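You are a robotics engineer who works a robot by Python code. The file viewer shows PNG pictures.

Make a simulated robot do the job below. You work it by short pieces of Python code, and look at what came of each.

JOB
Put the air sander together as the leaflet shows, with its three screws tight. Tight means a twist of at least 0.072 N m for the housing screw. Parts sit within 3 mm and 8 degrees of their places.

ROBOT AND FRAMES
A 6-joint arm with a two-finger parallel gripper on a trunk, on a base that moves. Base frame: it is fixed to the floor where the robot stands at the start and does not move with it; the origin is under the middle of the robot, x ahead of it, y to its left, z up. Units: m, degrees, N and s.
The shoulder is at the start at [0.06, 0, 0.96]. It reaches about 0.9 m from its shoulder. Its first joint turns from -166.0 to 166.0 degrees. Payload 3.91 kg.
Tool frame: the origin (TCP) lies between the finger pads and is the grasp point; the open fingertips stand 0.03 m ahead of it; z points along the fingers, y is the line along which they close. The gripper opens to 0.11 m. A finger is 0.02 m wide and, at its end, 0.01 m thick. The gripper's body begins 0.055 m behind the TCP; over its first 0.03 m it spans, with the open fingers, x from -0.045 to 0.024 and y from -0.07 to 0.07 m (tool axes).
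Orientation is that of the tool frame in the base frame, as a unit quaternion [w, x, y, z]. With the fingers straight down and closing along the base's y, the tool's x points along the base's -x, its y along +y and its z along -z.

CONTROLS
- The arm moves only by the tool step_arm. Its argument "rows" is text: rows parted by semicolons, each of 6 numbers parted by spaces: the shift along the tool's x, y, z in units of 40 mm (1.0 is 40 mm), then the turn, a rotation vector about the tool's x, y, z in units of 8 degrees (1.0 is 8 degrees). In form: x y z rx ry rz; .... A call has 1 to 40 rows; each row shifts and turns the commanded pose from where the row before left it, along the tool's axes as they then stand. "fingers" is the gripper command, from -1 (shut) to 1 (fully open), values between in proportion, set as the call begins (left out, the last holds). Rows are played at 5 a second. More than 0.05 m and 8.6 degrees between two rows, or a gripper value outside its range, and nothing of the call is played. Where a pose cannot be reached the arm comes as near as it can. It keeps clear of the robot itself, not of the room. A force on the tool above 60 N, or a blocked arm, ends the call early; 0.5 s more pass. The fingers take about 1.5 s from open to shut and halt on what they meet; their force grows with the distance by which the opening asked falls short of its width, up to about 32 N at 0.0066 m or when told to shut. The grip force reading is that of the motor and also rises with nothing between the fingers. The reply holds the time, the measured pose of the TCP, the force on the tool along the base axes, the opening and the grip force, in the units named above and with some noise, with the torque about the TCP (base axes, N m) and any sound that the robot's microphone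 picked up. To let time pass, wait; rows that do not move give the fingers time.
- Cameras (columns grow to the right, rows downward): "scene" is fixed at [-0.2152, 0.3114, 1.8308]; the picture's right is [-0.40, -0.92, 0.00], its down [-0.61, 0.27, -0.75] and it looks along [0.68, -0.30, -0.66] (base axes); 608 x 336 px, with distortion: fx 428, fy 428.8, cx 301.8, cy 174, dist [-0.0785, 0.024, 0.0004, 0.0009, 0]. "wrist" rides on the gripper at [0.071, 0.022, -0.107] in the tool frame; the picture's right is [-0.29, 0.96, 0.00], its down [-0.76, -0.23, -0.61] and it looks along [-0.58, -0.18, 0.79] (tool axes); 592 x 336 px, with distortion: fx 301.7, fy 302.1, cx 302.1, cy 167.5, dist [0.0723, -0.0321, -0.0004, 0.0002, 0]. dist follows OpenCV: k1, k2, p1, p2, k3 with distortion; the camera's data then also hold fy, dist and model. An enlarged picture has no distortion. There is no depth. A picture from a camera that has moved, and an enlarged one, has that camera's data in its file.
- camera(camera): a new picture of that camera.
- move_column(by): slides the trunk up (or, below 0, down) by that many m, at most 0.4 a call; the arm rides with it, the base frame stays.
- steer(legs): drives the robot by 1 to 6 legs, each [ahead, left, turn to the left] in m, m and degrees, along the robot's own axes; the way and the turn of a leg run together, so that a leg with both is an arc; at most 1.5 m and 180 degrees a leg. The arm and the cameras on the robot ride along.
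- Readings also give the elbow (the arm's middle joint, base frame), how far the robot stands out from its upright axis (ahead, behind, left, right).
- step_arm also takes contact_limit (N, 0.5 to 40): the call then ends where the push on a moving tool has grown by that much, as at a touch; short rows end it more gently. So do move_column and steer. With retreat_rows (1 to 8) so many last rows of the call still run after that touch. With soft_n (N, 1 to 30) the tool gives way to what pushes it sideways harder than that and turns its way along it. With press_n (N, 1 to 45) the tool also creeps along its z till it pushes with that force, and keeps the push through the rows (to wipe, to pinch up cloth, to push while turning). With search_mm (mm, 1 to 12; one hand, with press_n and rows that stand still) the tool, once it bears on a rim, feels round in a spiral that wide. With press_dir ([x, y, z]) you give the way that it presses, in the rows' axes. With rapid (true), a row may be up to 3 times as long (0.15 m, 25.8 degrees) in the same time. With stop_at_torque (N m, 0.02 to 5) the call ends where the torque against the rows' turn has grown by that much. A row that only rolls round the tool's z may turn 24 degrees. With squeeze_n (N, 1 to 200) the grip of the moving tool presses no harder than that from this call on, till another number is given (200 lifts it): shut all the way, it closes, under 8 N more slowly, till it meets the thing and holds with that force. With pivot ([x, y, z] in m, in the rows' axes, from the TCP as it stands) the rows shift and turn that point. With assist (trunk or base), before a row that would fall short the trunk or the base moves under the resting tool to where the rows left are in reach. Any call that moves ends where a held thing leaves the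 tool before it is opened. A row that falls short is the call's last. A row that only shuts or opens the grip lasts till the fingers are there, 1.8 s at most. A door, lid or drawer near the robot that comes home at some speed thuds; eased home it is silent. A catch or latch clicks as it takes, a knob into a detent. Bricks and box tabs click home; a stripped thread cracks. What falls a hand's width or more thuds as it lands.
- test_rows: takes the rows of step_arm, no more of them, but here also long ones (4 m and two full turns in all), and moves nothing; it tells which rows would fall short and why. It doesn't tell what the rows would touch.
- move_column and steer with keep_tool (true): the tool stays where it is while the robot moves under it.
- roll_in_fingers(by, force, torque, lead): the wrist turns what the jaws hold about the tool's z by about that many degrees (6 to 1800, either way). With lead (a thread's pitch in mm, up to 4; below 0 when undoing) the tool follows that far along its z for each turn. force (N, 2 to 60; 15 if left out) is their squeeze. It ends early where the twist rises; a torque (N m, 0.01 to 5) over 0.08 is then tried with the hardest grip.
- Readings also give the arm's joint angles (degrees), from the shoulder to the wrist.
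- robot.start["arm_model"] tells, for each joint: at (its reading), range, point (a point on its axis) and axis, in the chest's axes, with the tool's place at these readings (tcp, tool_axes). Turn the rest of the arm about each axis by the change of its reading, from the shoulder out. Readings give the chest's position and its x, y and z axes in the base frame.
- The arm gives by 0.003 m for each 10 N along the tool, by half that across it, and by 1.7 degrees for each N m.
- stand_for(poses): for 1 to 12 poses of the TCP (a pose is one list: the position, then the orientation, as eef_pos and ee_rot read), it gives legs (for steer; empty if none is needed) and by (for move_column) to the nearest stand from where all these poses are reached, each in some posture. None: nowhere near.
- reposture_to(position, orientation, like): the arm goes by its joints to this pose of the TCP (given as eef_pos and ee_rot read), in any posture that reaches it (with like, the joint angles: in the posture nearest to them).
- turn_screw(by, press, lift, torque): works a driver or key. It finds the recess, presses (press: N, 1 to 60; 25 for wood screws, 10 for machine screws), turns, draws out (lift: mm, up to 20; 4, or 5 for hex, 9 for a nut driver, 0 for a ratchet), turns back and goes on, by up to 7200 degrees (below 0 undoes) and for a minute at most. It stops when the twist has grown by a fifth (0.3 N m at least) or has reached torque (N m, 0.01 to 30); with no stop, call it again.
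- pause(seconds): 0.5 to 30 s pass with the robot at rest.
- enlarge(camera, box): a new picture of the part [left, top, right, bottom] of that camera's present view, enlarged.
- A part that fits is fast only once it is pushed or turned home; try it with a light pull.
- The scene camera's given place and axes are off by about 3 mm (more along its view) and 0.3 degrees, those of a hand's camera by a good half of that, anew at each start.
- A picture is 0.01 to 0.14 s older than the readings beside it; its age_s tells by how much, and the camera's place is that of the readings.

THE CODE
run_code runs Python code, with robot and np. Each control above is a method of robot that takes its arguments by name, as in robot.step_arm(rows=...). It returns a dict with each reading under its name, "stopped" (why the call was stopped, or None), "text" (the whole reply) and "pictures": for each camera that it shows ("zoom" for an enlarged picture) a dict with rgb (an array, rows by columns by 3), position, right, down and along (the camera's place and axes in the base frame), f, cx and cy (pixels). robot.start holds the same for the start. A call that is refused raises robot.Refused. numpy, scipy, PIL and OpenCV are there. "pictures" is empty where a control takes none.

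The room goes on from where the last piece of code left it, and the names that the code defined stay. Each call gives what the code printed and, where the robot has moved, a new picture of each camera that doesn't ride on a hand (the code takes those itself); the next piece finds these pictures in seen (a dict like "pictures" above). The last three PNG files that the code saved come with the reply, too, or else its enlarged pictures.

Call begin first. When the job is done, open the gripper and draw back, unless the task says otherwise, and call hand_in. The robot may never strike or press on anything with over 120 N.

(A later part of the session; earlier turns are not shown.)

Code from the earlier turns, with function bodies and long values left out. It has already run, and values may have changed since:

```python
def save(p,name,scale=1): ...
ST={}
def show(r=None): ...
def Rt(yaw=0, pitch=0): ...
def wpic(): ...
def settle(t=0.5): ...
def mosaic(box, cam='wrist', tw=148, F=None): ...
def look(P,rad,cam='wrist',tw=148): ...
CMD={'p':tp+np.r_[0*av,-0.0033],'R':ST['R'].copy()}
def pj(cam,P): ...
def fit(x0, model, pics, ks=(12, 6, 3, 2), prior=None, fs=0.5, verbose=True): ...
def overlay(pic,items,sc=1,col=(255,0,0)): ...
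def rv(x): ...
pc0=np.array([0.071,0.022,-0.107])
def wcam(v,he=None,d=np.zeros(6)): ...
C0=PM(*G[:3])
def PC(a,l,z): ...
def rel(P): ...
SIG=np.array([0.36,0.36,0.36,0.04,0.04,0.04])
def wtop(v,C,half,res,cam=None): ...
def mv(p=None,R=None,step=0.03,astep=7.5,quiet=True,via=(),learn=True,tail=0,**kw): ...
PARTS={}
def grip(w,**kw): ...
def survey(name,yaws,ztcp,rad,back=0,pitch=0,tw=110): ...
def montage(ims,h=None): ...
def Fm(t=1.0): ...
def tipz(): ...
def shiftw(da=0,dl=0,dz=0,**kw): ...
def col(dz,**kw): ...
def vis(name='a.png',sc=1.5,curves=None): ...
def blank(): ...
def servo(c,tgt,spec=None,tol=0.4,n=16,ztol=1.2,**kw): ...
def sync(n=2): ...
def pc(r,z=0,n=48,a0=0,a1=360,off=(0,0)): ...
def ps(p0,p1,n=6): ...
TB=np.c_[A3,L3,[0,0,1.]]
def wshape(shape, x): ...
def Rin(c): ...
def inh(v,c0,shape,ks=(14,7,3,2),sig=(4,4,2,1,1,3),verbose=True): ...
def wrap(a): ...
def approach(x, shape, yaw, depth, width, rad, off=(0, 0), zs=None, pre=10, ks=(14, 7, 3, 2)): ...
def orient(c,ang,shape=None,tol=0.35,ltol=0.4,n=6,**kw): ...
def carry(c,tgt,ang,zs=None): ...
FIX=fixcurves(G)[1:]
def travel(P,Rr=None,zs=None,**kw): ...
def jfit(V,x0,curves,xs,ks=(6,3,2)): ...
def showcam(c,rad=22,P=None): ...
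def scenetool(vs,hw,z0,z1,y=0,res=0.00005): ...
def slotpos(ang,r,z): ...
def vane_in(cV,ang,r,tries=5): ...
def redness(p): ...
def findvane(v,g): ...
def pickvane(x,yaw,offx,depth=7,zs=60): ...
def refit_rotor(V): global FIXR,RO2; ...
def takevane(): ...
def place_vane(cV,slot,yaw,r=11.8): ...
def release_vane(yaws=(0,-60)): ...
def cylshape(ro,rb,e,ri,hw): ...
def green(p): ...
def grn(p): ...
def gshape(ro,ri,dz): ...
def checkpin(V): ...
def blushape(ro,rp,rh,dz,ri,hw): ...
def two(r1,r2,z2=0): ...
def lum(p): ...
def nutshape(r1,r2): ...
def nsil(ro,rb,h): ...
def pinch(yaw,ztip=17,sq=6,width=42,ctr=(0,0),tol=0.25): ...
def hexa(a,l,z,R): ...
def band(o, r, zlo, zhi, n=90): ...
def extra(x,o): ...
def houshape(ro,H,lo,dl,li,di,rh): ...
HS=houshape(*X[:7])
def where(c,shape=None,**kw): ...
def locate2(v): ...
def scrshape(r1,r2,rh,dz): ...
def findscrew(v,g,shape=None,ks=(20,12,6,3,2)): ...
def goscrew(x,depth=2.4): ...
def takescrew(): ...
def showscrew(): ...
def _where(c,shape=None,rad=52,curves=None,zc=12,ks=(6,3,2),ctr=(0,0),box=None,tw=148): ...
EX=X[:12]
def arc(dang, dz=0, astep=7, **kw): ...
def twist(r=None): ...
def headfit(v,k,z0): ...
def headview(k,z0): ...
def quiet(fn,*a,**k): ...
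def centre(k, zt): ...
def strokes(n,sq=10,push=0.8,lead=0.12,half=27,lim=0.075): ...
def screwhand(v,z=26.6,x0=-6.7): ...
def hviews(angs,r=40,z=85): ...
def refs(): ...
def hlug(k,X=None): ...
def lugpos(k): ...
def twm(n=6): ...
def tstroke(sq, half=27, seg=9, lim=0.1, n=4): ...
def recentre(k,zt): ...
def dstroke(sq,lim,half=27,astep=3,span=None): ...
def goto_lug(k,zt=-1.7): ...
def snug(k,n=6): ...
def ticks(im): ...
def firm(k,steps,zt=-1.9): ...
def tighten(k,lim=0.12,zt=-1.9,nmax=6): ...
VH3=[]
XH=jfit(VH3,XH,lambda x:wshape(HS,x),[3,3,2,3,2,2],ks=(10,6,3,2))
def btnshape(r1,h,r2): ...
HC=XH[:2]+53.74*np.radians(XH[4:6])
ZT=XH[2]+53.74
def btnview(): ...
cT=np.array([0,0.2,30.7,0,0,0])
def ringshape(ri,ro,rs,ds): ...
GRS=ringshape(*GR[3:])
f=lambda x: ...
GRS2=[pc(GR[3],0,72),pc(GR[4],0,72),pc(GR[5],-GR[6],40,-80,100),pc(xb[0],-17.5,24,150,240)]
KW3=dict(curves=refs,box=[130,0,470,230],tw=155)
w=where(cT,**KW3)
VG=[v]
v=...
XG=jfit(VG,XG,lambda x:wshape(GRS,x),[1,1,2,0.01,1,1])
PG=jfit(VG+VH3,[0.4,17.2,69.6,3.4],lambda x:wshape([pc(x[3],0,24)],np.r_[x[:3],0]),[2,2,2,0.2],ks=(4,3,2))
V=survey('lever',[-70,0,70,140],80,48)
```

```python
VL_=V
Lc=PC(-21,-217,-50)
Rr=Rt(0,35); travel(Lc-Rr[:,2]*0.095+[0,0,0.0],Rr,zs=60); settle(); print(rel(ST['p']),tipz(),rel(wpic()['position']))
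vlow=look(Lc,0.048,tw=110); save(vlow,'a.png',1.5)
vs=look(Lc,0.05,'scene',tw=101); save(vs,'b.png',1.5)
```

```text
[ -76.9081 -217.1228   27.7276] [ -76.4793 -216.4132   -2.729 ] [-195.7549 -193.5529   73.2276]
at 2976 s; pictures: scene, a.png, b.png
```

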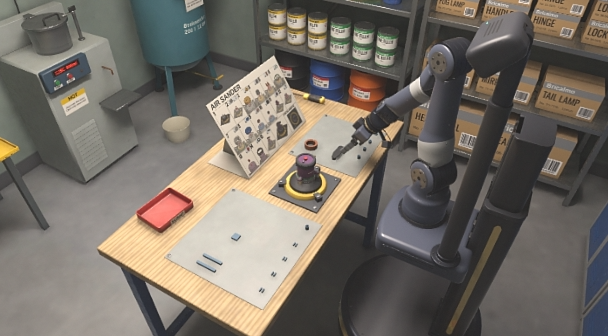

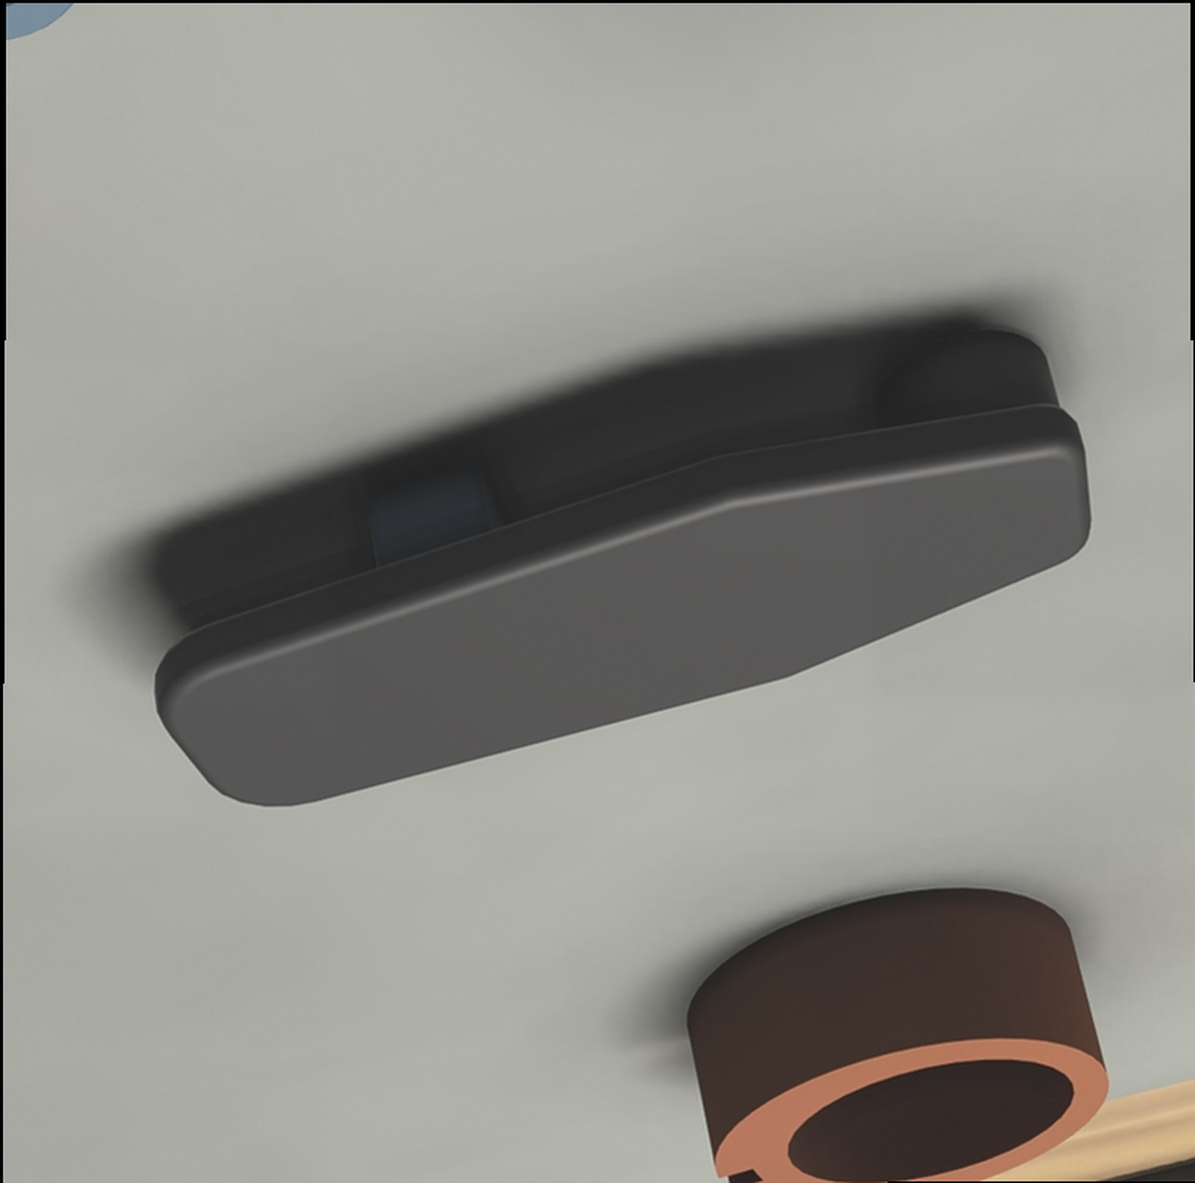

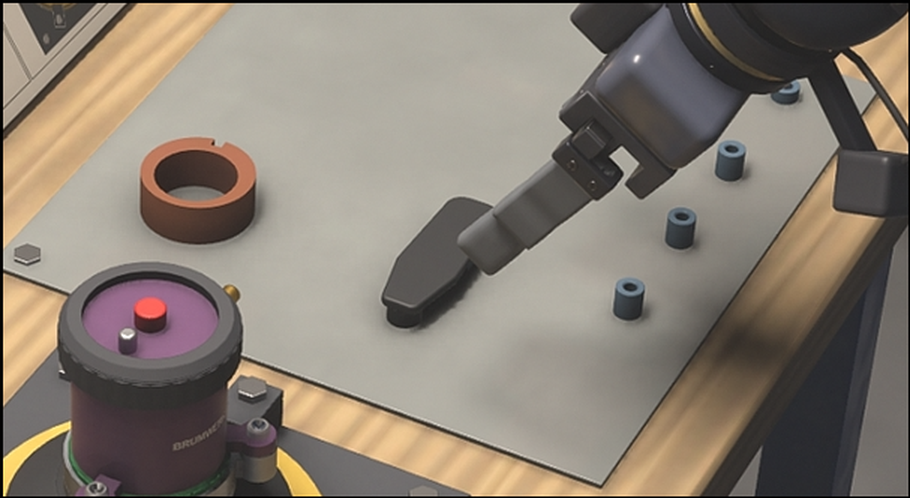

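```python
Lb=PC(-21,-190,-52); LOW=[vlow]
for y in (-35,35):
    Rr=Rt(y,35); travel(Lb-Rr[:,2]*0.095,Rr,zs=60); settle(); LOW.append(look(Lb,0.04,tw=110))
def levedges(p):
    w0,x1,w1,L,w2=p[:5]; E=[]
    f=lambda A,B,t0,t1:(np.array(A)+(np.array(B)-A)*t0,np.array(A)+(np.array(B)-A)*t1)
    for s in (1,-1):
        E.append((*f([0,s*w0],[x1,s*w1],0.2,0.95),np.array([-(w1-w0)/x1,s]),8))
        E.append((*f([x1,s*w1],[L,s*w2],0.03,0.83),np.array([(w1-w2)/(L-x1),s]),14))
    E.append((*f([0,-w0],[0,w0],0.27,0.73),np.array([-1.,0]),6)); E.append((*f([L,-w2],[L,w2],0.33,0.67),np.array([1.,0]),6))
    return E
def levshape(p,eye,x0=0):
    # silhouette as seen from eye (lever frame, mm); origin on the top face, x0 from the narrow end
    out=[]
    for A,B,n,m in levedges(p):
        A=A-[x0,0];B=B-[x0,0]; near=(eye[:2]-(A+B)/2)@n>0; z=-p[5] if near else -p[6]
        out.append(ps([*A,z],[*B,z],m))
    return out
def levw(x,p,v,x0=0):
    e=rel(v['position'])-x[:3]; e=rv([0,0,-x[3]])@e; return wshape(levshape(p,e,x0),x)
VV=VL_+LOW; xl0=np.array([-20.3,-176.7,-47.3,-90,0,0,8,28,13.8,80.5,11.8,4.2,0.7])
def model(x): return [(i,wcam(v,d=x[13+6*i:19+6*i]),*s) for i,v in enumerate(VV) for s in levw(x[:6],x[6:13],v)]
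X=fit(np.r_[xl0,np.zeros(6*len(VV))],model,VV,ks=(24,12,6,3,2),prior=lambda x:np.r_[(x[:13]-xl0)/[3,3,3,3,2,2,1,2,1,2,1,1,0.15],x[13:]/np.tile(SIG,len(VV))]); print(X[:13].round(2),X[13:].reshape(-1,6)[:,:3].round(1))
for i,v in enumerate(VV): v['C']=wcam(v,d=X[13+6*i:19+6*i])
XL=X[:6]; LV=X[6:13]
save(montage([overlay(v,[(0,v['C'],*s) for s in levw(XL,LV,v)],1) for v in LOW[1:]]),'a.png'); save(montage([overlay(v,[(0,v['C'],*s) for s in levw(XL,LV,v)],1) for v in (VV[2],VV[4])]),'b.png')
```

```text
fit n 297 of 392 med 0.09 inl 0.98
[ -20.5  -177.31  -44.99  -90.21   -0.32   -0.03    7.78   27.58   13.68   79.05   11.69    4.42    0.69] [[ 0.2  0.5 -0.4]
 [ 0.4 -0.2  0.4]
 [-0.2  0.1  0. ]
 [-0.7 -0.   0.4]
 [ 0.2 -0.   0.4]
 [-0.3 -0.1 -0.4]
 [ 0.3 -0.3 -0.4]]
at 2986 s; pictures: scene, a.png, b.png
```

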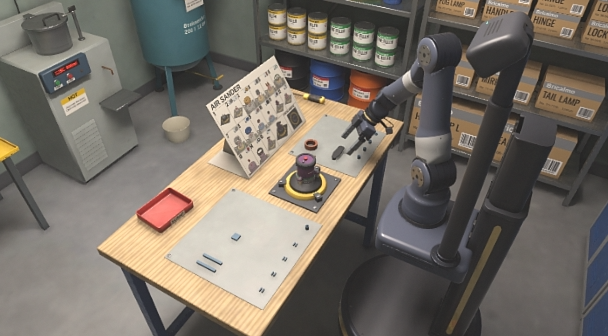

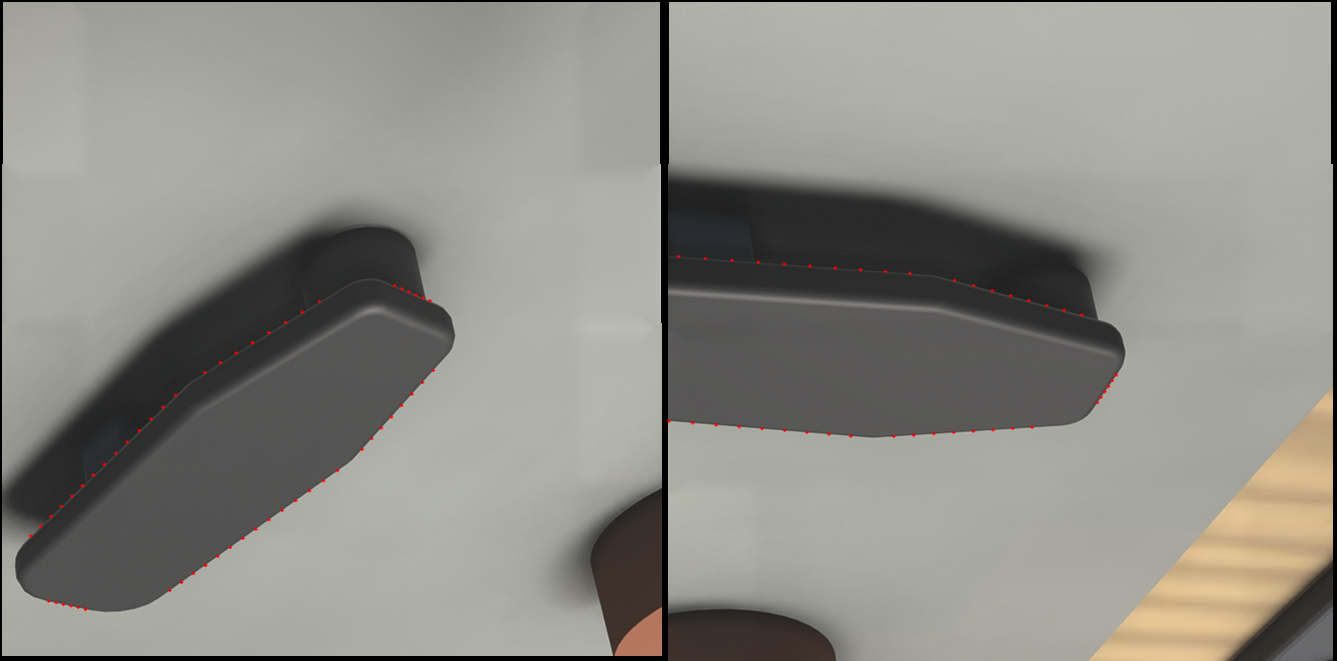

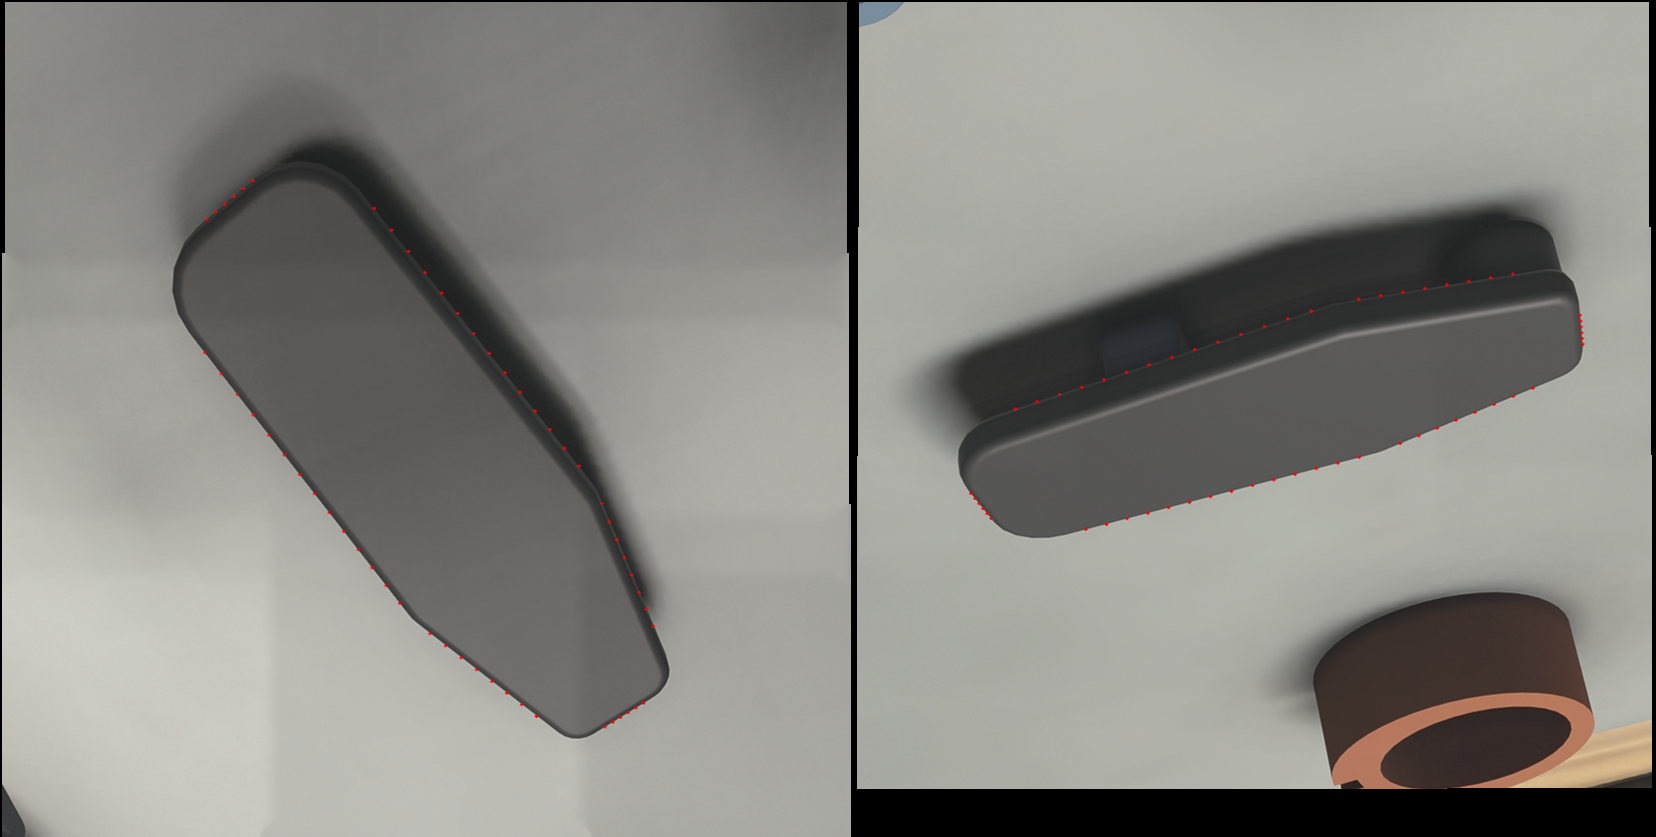

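```python
def gam(im): return (255*np.clip((im.astype(float)-20)/110,0,1)**0.6).astype(np.uint8)
def bossw(b,v):
    e=rv([0,0,-XL[3]])@(rel(v['position'])-XL[:3])-[b[0],0,0]; t=np.degrees(np.arctan2(e[1],e[0])); al=np.degrees(np.arccos(b[1]/np.hypot(e[0],e[1])))
    sh=[pc(b[1],-b[2],24,t-al,t+al,off=(b[0],0))]
    for s in (1,-1):
        q=np.radians(t+s*al); P=[b[0]+b[1]*np.cos(q),b[1]*np.sin(q)]; sh.append(ps([*P,-b[2]+0.8],[*P,-b[2]+5.5],6))
    return wshape(sh,XL)
LG=[]
for v in LOW:
    u={k_:v[k_] for k_ in v if k_ in ('rgb','position','right','down','along','f','cx','cy','valid','C','fy','dist')}; u['rgb']=gam(v['rgb']); LG.append(u)
b0=np.array([7.5,6.5,14.0]); b=fit(b0,lambda b:[(i,v['C'],*s) for i,v in enumerate(LG) for s in bossw(b,v)],LG,ks=(10,6,3,2),prior=lambda b:(b-b0)/[2,1,1]); print(b)
ims=[]
for v in LG:
    o=np.array(overlay(v,[(0,v['C'],*s) for s in bossw(b,v)],2.5)); u,w_=(pj(v['C'],PC(-20.5,-184.5,-55)[None])[0]*2.5).astype(int); ims.append(o[max(0,w_-220):w_+180,max(0,u-250):u+250])
save(montage(ims),'a.png')
```

```text
fit n 37 of 108 med 0.24 inl 0.86
[ 7.7149  7.4608 13.6371]
at 2986 s; pictures: a.png
```

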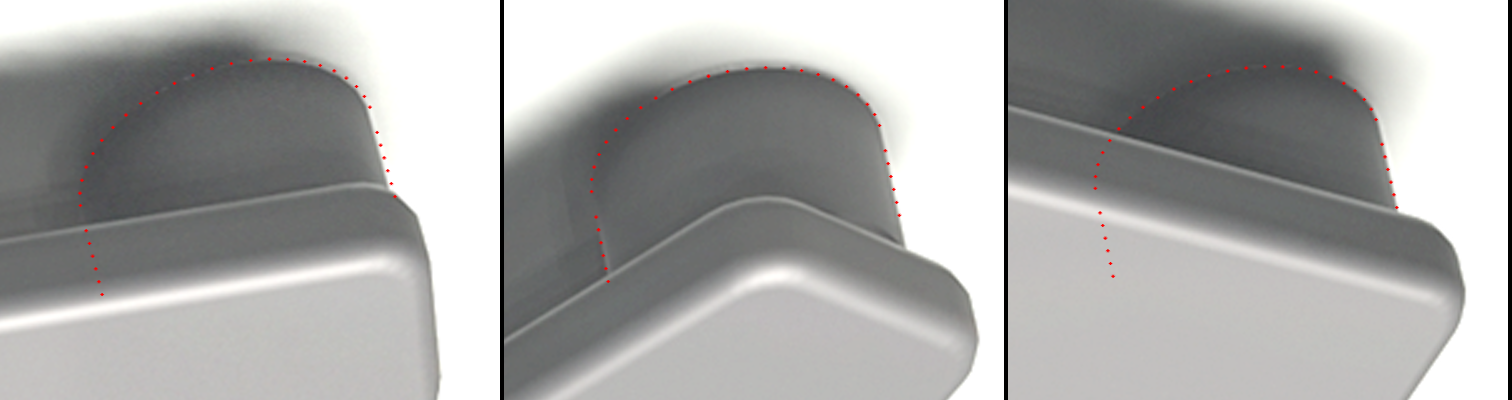

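```python
BX=7.7; XB_=np.r_[XL[:2]+BX*np.array([np.cos(np.radians(XL[3])),np.sin(np.radians(XL[3]))]),XL[2],XL[3]]
def levS(c):
    e=Rin(c).T@(pc0*1000-np.array(c[:3])); return levshape(LV,e,BX)
cL0=np.array([27,0.2,23,0,0,180.]); LS=levS(cL0)
mv(np.r_[CMD['p'][:2],C0[2]+0.12]); mv(PC(-21,-212,120),Rt(0,0))
c=approach(XB_,LS,wrap(XL[3]),7,42,44,off=(27,0),zs=110); save(overlay(ST['v'],ST['v']['items'],1),'b.png')
```

```text
fit n 40 of 56 med 0.09 inl 1.00
[  26.97    0.01   34.66   -0.01   -0.34 -179.77]
fit n 37 of 56 med 0.09 inl 1.00
[  26.44   -0.24   23.53   -0.1    -0.41 -179.74] tip [ -20.6 -211.2  -52.3] F [0.45, -0.03, -0.14]
at 2998 s; pictures: scene, b.png
```

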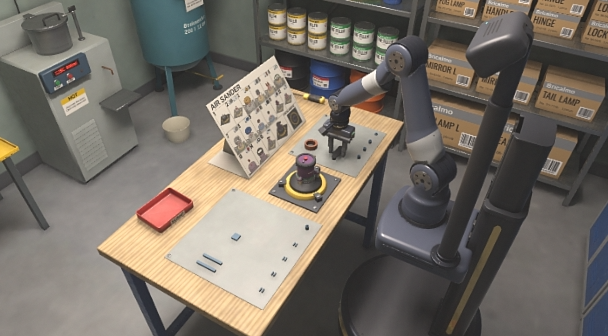

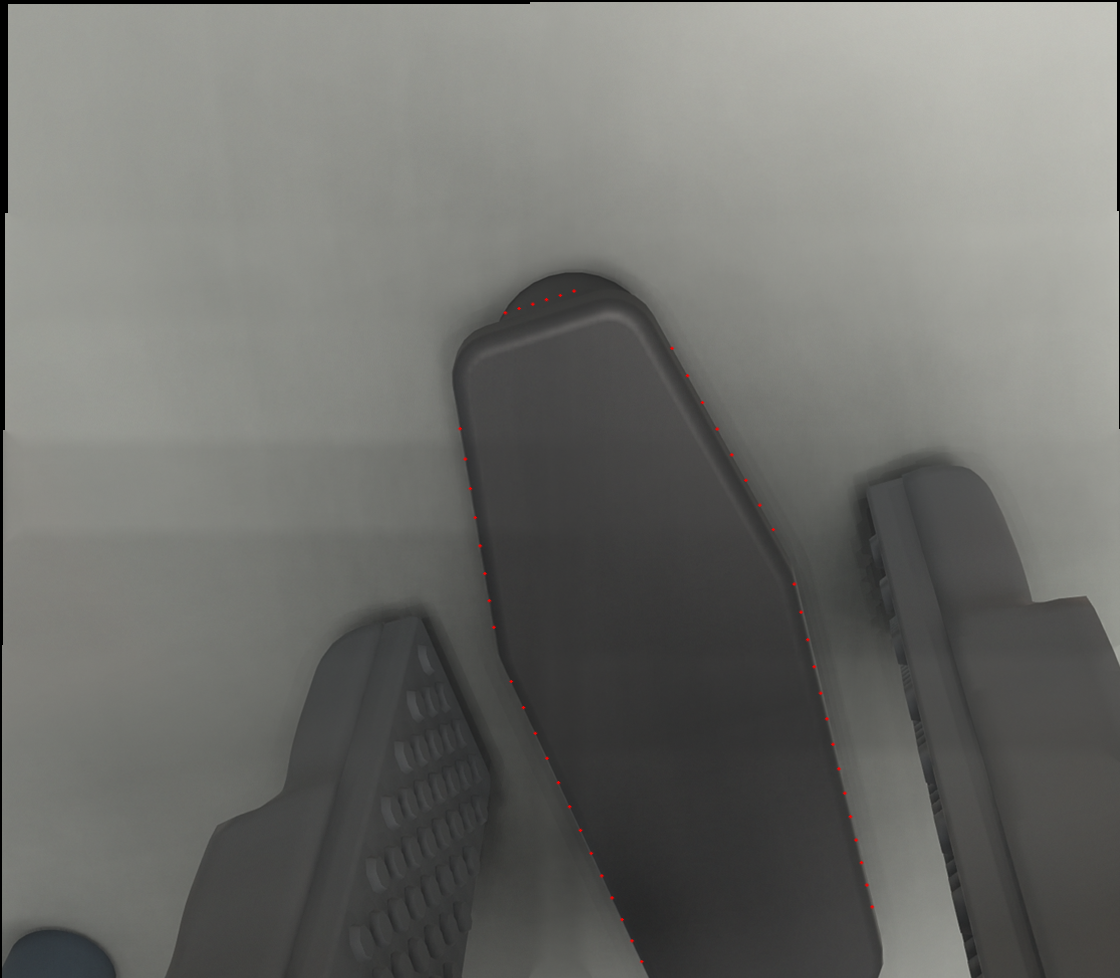

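```python
def levS(c):
    e=Rin(c).T@(pc0*1000-np.array(c[:3])); s=levshape(LV,e,BX); t=np.degrees(np.arctan2(e[1],e[0]))
    return s[:4]+s[5:]+[pc(b[1],-b[2],14,t-45,t+45)]
LS=levS(c)
grip(0,squeeze_n=200); print(Fm()); show(); shiftw(0,0,30,step=0.005); settle()
v=mosaic([150,0,445,220],tw=120); cL=inh(v,c,LS,ks=(10,6,3,2)); print(cL.round(2)); save(overlay(v,v['items'],1),'a.png')
vs=showcam([0,0,30],rad=50,P=PC(-20,-290,90)); im=scenetool(vs,50,15,45,res=0.00007); save(im,'b.png')
```

```text
[ 0.15 -0.04  0.1 ]
p [ 0.8908 -0.3285  0.8392] yaw -53.33 tilt [ 0.1  -0.31] F [-0.5, 0.5, 1.2] M [0.01, -0.02, 0.02] w 0.0264 gf 31.7 stop None
fit n 39 of 64 med 0.12 inl 0.82
[  26.31    0.21   22.4     0.37    0.29 -179.91]
at 3010 s; pictures: scene, a.png, b.png
```

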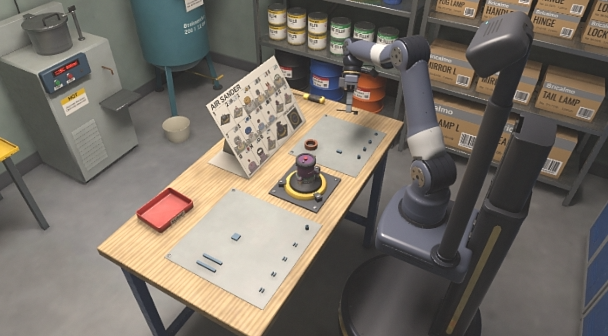

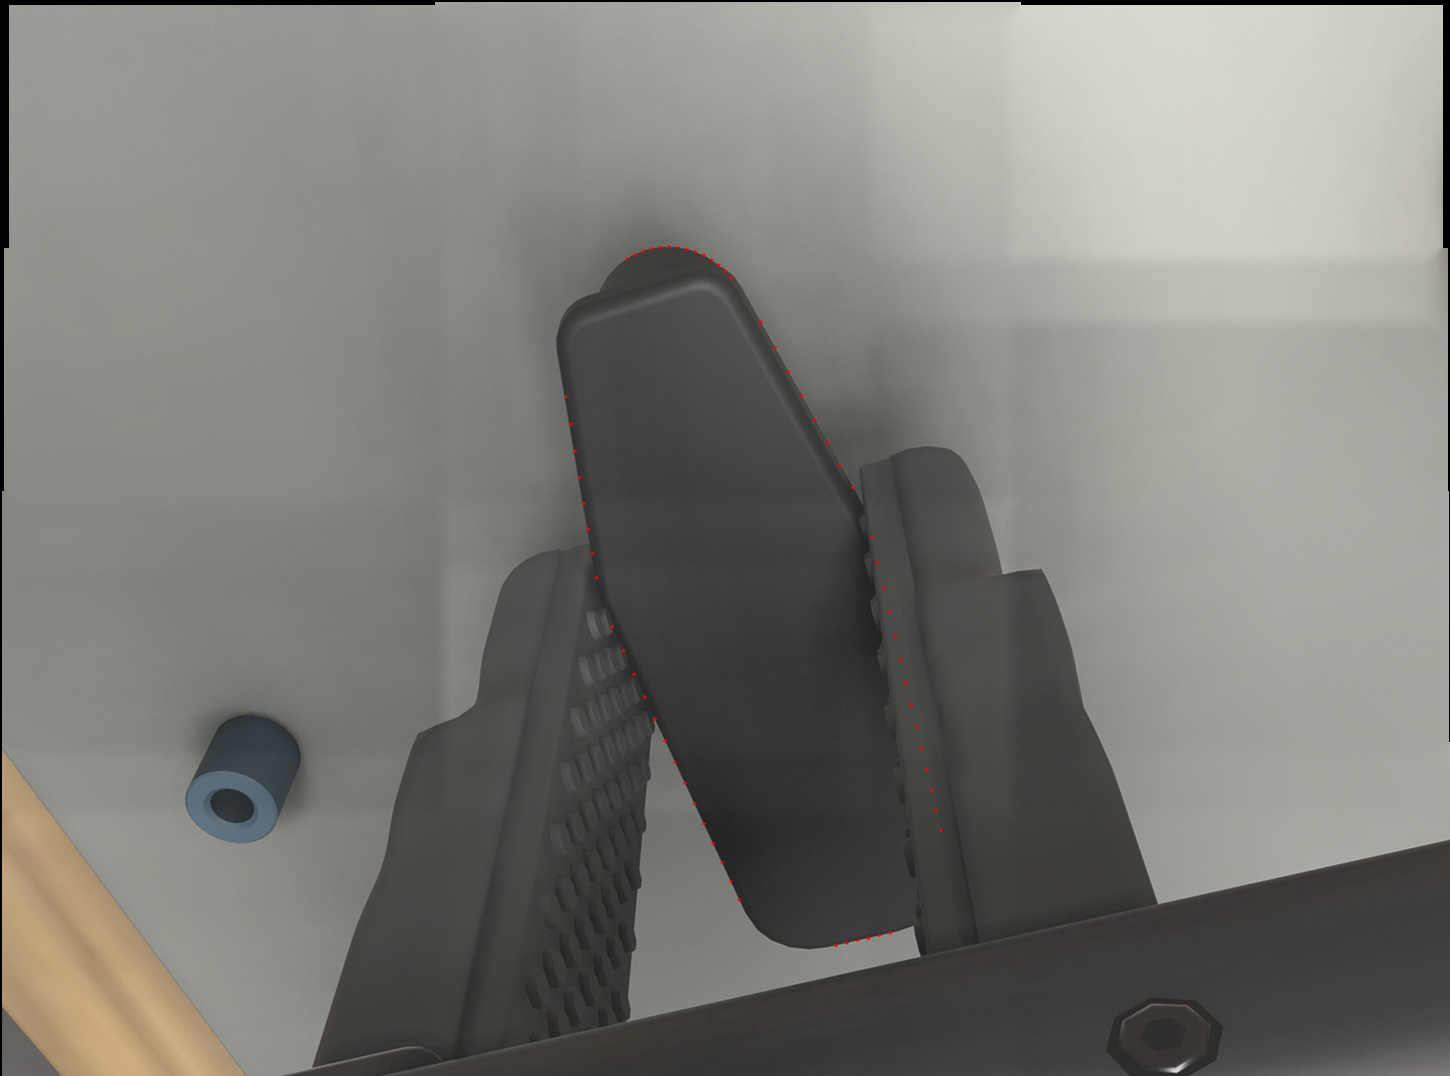

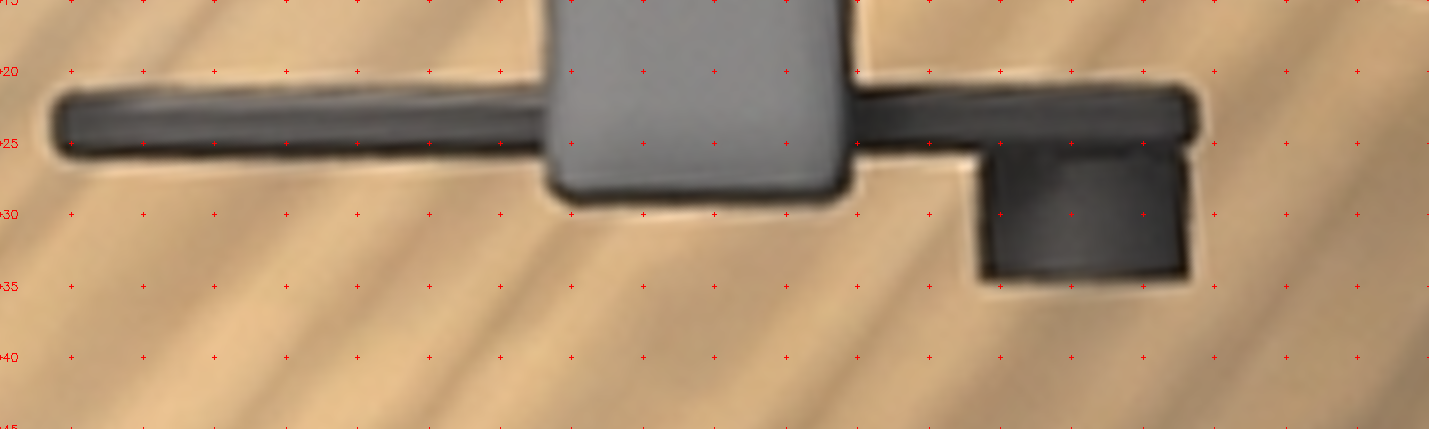

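```python
mv(CMD['p']+[0,0,0.05],Rt(29,0))
BX=7.45; b=np.array([7.45,7.2,13.65]); LS=levS(cL); cL[0]+=0.25
def refs(): return FIX[:1]+extra(EX,rel(ST['p']+ST['R']@pc0))+wshape(HS[2::2],XH)+wshape(GRS,XG)
KW4=dict(curves=refs,box=[130,0,470,230],tw=155); LA=XH[3]-180
carry(cL,[*PG[:2],108],LA,zs=140); w=where(cL,LS,**KW4); orient(ST['c'],LA,LS,**KW4); w=ST['w']
shiftw(PG[0]-w[0],PG[1]-w[1],96-w[2]); w=where(ST['c'],LS,**KW4); vis(curves=refs()+wshape([pc(PG[3],0,24)],np.r_[PG[:3],0]),sc=1.2)
```

```text
part [  0.92  18.21 109.16] ang -90.07 lean [ 0.01 -0.27] c [  26.68    0.2    22.12    0.24    0.46 -179.87] d [-0.1  0.  -0.1] F [0.3 0.  0.2]
part [ 0.65 16.67 95.19] ang -90.19 lean [-0.19 -0.44] c [  26.6     0.27   21.96    0.04    0.64 -179.96] d [-0.1 -0.7  0.3] F [ 0.   0.3 -0.4]
at 3018 s; pictures: scene, a.png
```

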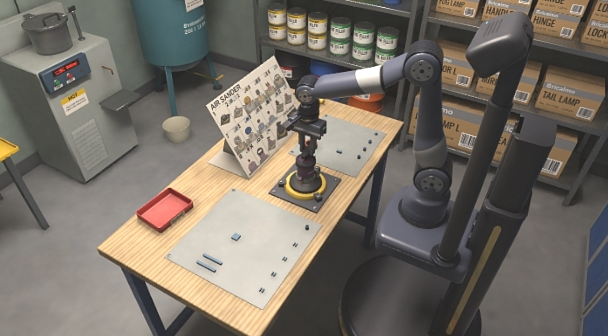

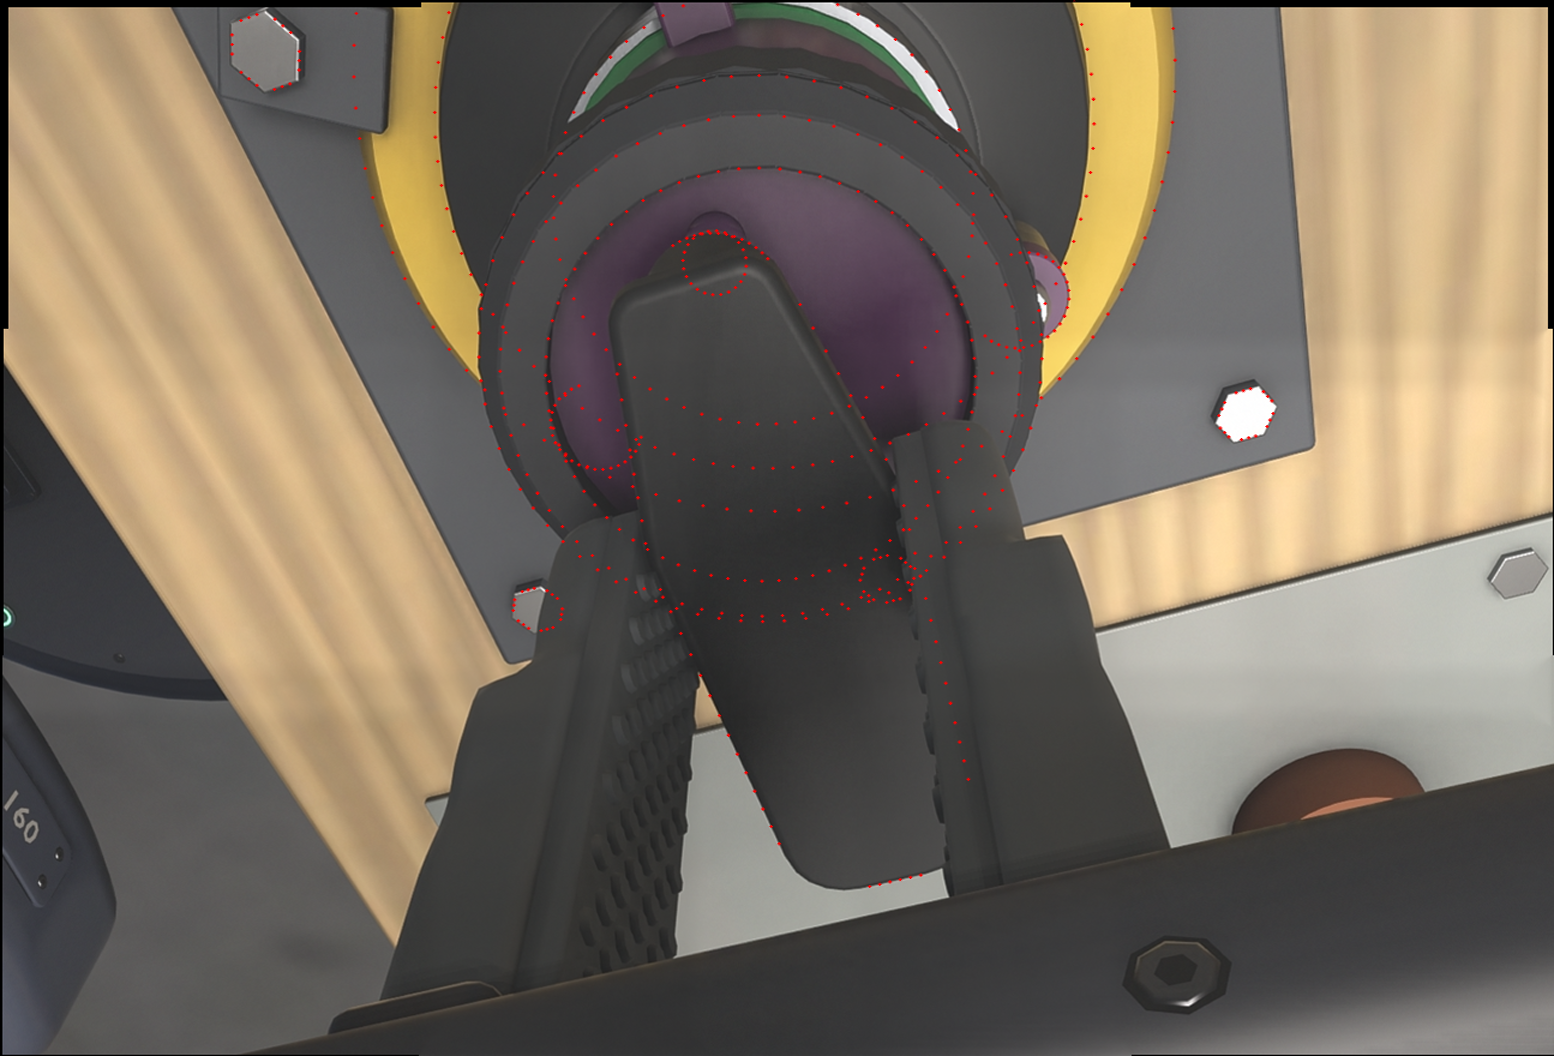

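```python
cL=np.array([26.65,0.22,22.1,0.15,0.4,-179.9])
w=where(cL,**KW4); servo(cL,[*PG[:2],87],tol=0.35,**KW4)
col(-13,contact_limit=4); w=where(cL,LS,**KW4); print('lever top above housing',w[2]-ZT); vis(curves=refs(),sc=1.2)
```

```text
part [ 0.59 16.74 95.13] ang -90.13 lean [-0.09 -0.2 ] d [-0.1 -0.7  0.3] F [-0.4 -0.1 -0.1]
part [-0.64 17.41 86.48] ang -90.13 lean [-0.11 -0.16] d [-0.5  0.5  0.5] F [-0.6  0.5  0. ]
part [-0.03 18.77 86.72] ang -90.13 lean [-0.1  -0.19] d [-0.2  0.6  0.3] F [-0.   0.  -0.1]
part [ 0.46 16.58 87.41] ang -90.16 lean [-0.1  -0.18] d [ 0.6  0.4 -0.3] F [-0.2  0.2 -0.1]
part [ 1.32 17.51 87.49] ang -90.13 lean [-0.12 -0.32] d [ 0.4 -0.1  0.6] F [-0.2 -0.2 -0.4]
part [ 0.26 17.37 87.81] ang -90.13 lean [-0.1 -0.2] d [ 0.2 -0.1  0.8] F [-0.1  0.  -0.2]
>> ['stopped: the force on the tool changed by as much as was asked; the commanded pose is now the measured one']
STOP the force on the tool changed by as much as was asked; the commanded pose is now the measured one
part [ 0.53 17.42 83.73] ang -90.07 lean [-0.28 -0.28] c [  26.73    0.1    22.23   -0.02    0.45 -179.78] d [-0.2  0.1 -0.2] F [ 0.  -0.3 -0. ]
lever top above housing 20.939753909888246
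at 3026 s; pictures: scene, a.png
```

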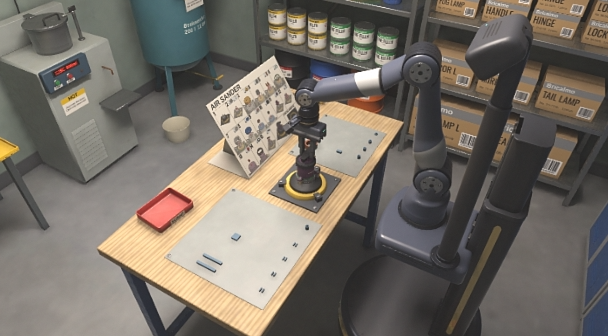

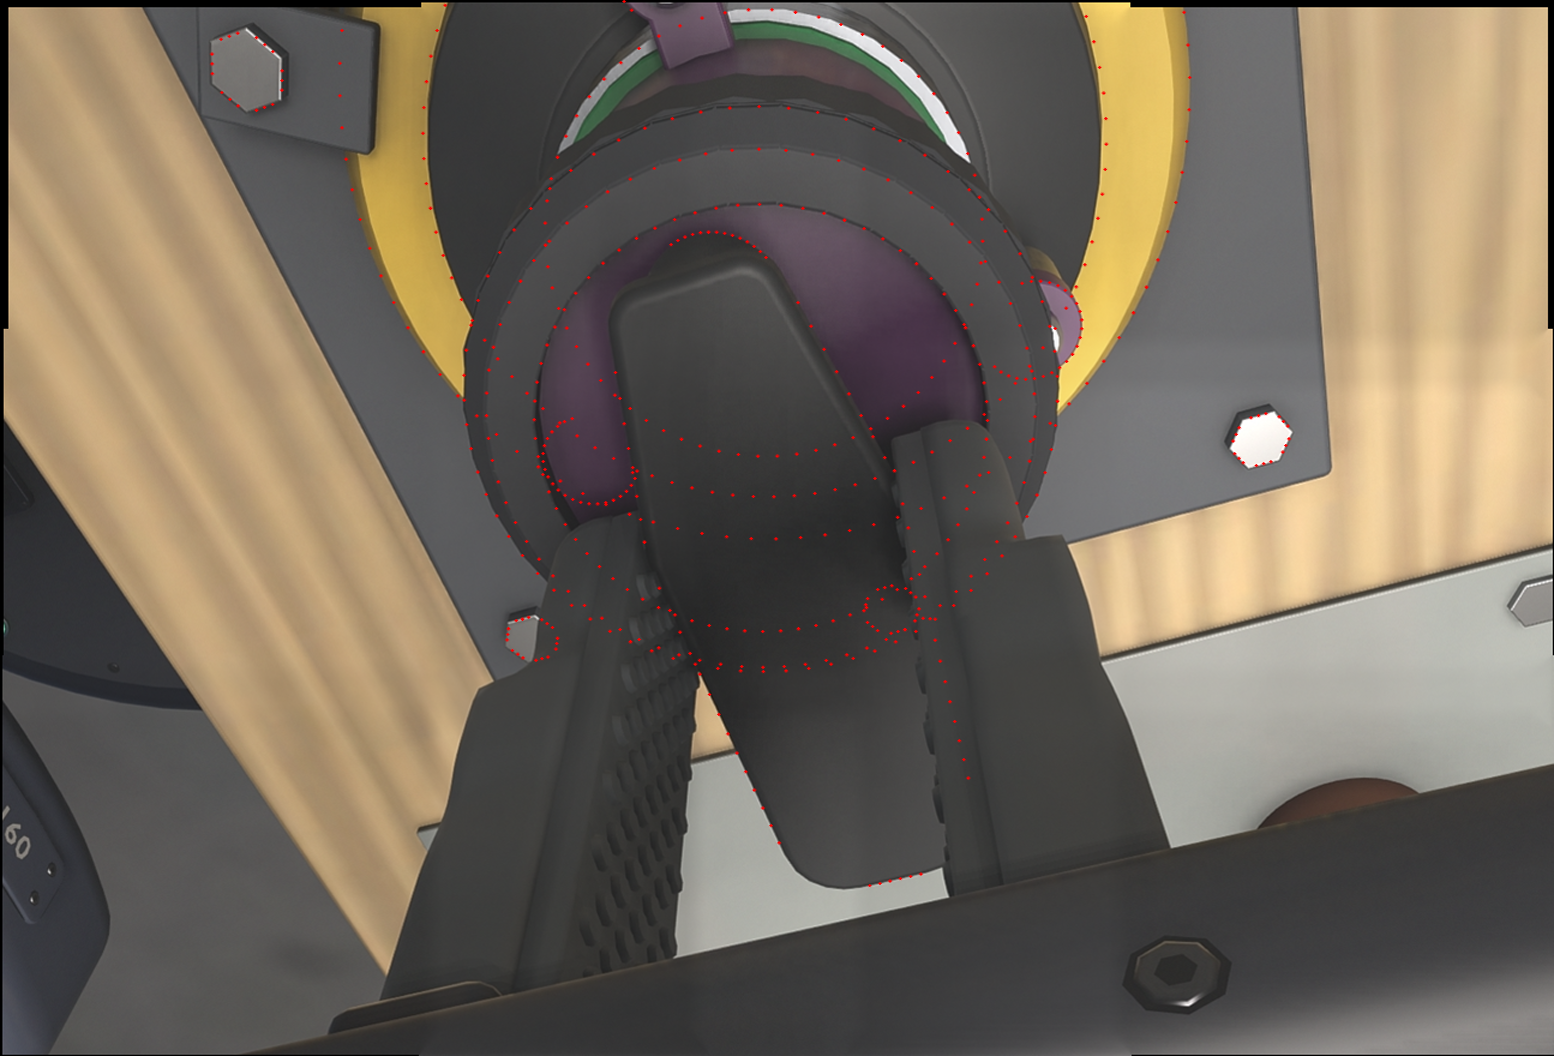

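```python
r=mv(tail=5,press_n=3); print(Fm(1.0), TB.T@np.array(ST['r']['mean force']), ST['r']['moment']); w=where(cL,LS,**KW4); print('lever top above housing',w[2]-ZT); blank()
```

```text
[-1.85  0.67 -0.25] [-1.0743  1.6484 -0.25  ] [0.02, 0.05, 0.05]
part [ 0.7 17.2 78.8] ang -90.14 lean [-0.31 -0.56] c [  26.58    0.19   22.16   -0.08    0.65 -179.92] d [ 0.  -0.1  0.8] F [-0.9  1.2 -0.1]
lever top above housing 16.001369933767357
at 3030 s; pictures: scene
```

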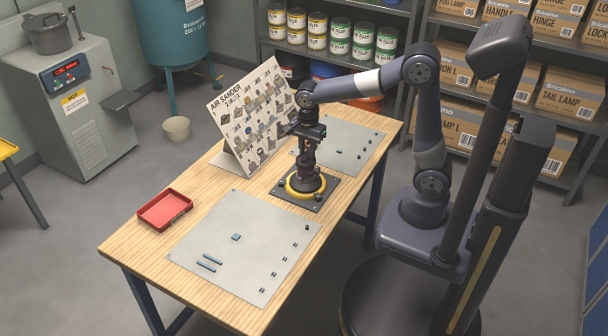

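```python
for f in (3,6):
    r=mv(tail=7,press_n=f); w=where(cL,LS,**KW4); print(f,'lever top above housing',w[2]-ZT,ST['r']['moment'])
vis(curves=refs(),sc=1.2)
```

```text
>> ['heard: snap']
part [ 0.41 17.72 77.4 ] ang -90.01 lean [-0.17 -0.42] c [  26.69    0.17   21.89   -0.11    0.63 -179.85] d [-0.6  0.6 -0. ] F [-1.9  0.5  2.5]
3 lever top above housing 14.610770276430124 [-0.07, 0.09, 0.02]
part [ 0.4  17.68 77.41] ang -90.02 lean [-0.22 -0.5 ] c [  26.66    0.19   21.87   -0.14    0.61 -179.87] d [-0.6  0.6 -0. ] F [-3.1  0.9  6.2]
6 lever top above housing 14.615410799941024 [-0.03, 0.13, 0.04]
at 3034 s; pictures: scene, a.png
```

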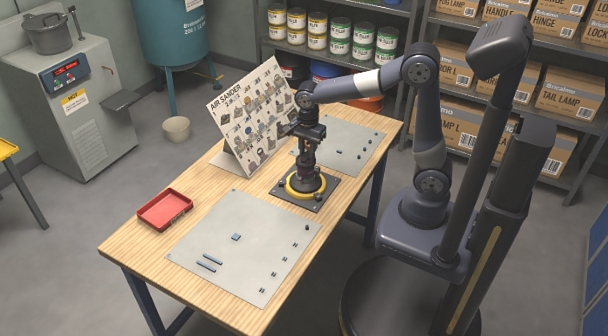

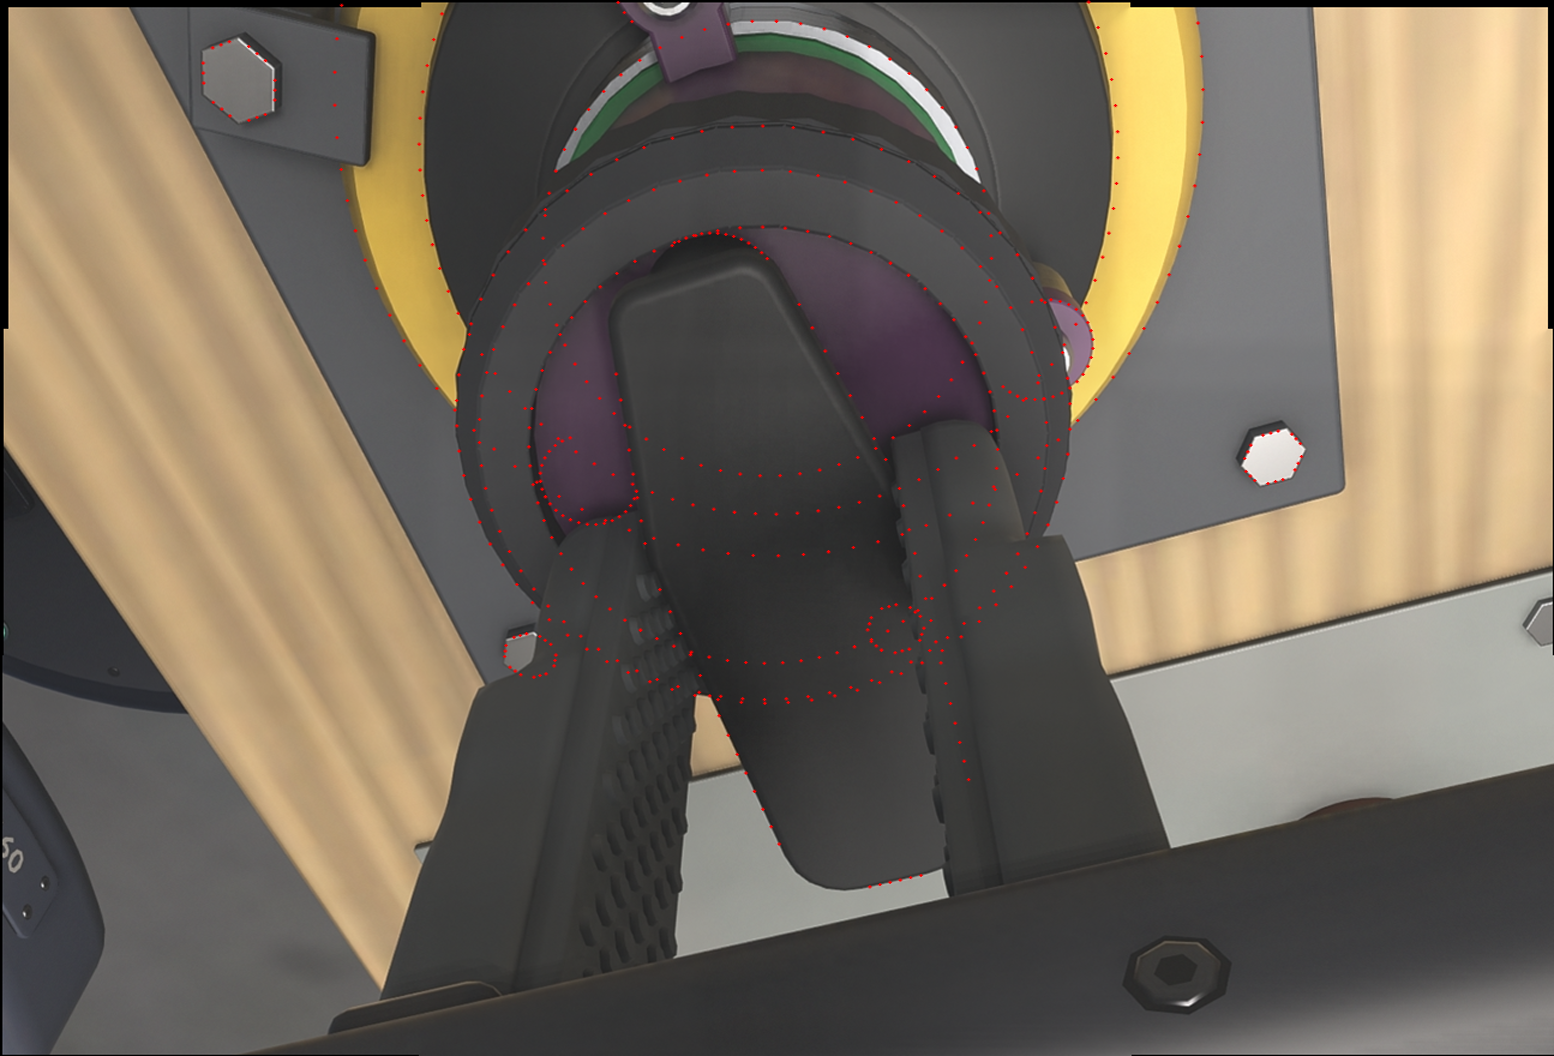

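```python
shiftw(0,0,1.8); print(Fm())
r=col(2,contact_limit=2); print(Fm()); w=where(cL,LS,**KW4)
grip(60); sync(); shiftw(0,0,45); grip(100)
VE=[]
for y in (-90,0,90):
    Rr=Rt(y,0); travel(PC(0,-12,150),Rr,zs=150); settle(); v=mosaic([140,0,460,220],tw=160); locate2(v); VE.append(v)
x0=np.array([*PG[:2],77.2,LA,0,0]); f=lambda x:[(i,v['C'],*s) for i,v in enumerate(VE) for s in levw(x,LV,v,BX)]
XLF=fit(x0,f,VE,ks=(10,6,3,2),prior=lambda x:(x-x0)/[2,2,2,5,3,3]); print(XLF.round(2),XLF[2]-ZT,PG,LA)
for v,n in zip(VE,'abc'): save(overlay(v,[(0,v['C'],*s) for s in levw(XLF,LV,v,BX)],1),n+'.png')
```

```text
[-2.01  1.58  1.38]
>> ['stopped: the force on the tool changed by as much as was asked; the commanded pose is now the measured one']
STOP the force on the tool changed by as much as was asked; the commanded pose is now the measured one
[1.31 0.8  1.49]
part [ 0.52 17.62 77.26] ang -90.22 lean [-0.04 -0.36] c [  26.56    0.31   22.07    0.11    0.52 -180.  ] d [-0.5  0.6  0. ] F [ 1.7 -0.4  1.9]
fit n 105 of 168 med 0.30 inl 0.84
[  0.31  17.57  76.62 -90.05   0.58   0.33] 13.822850949464716 [ 0.4337 17.3371 69.7814  3.4662] -90.23813793192049
at 3052 s; pictures: scene, a.png, b.png, c.png
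```

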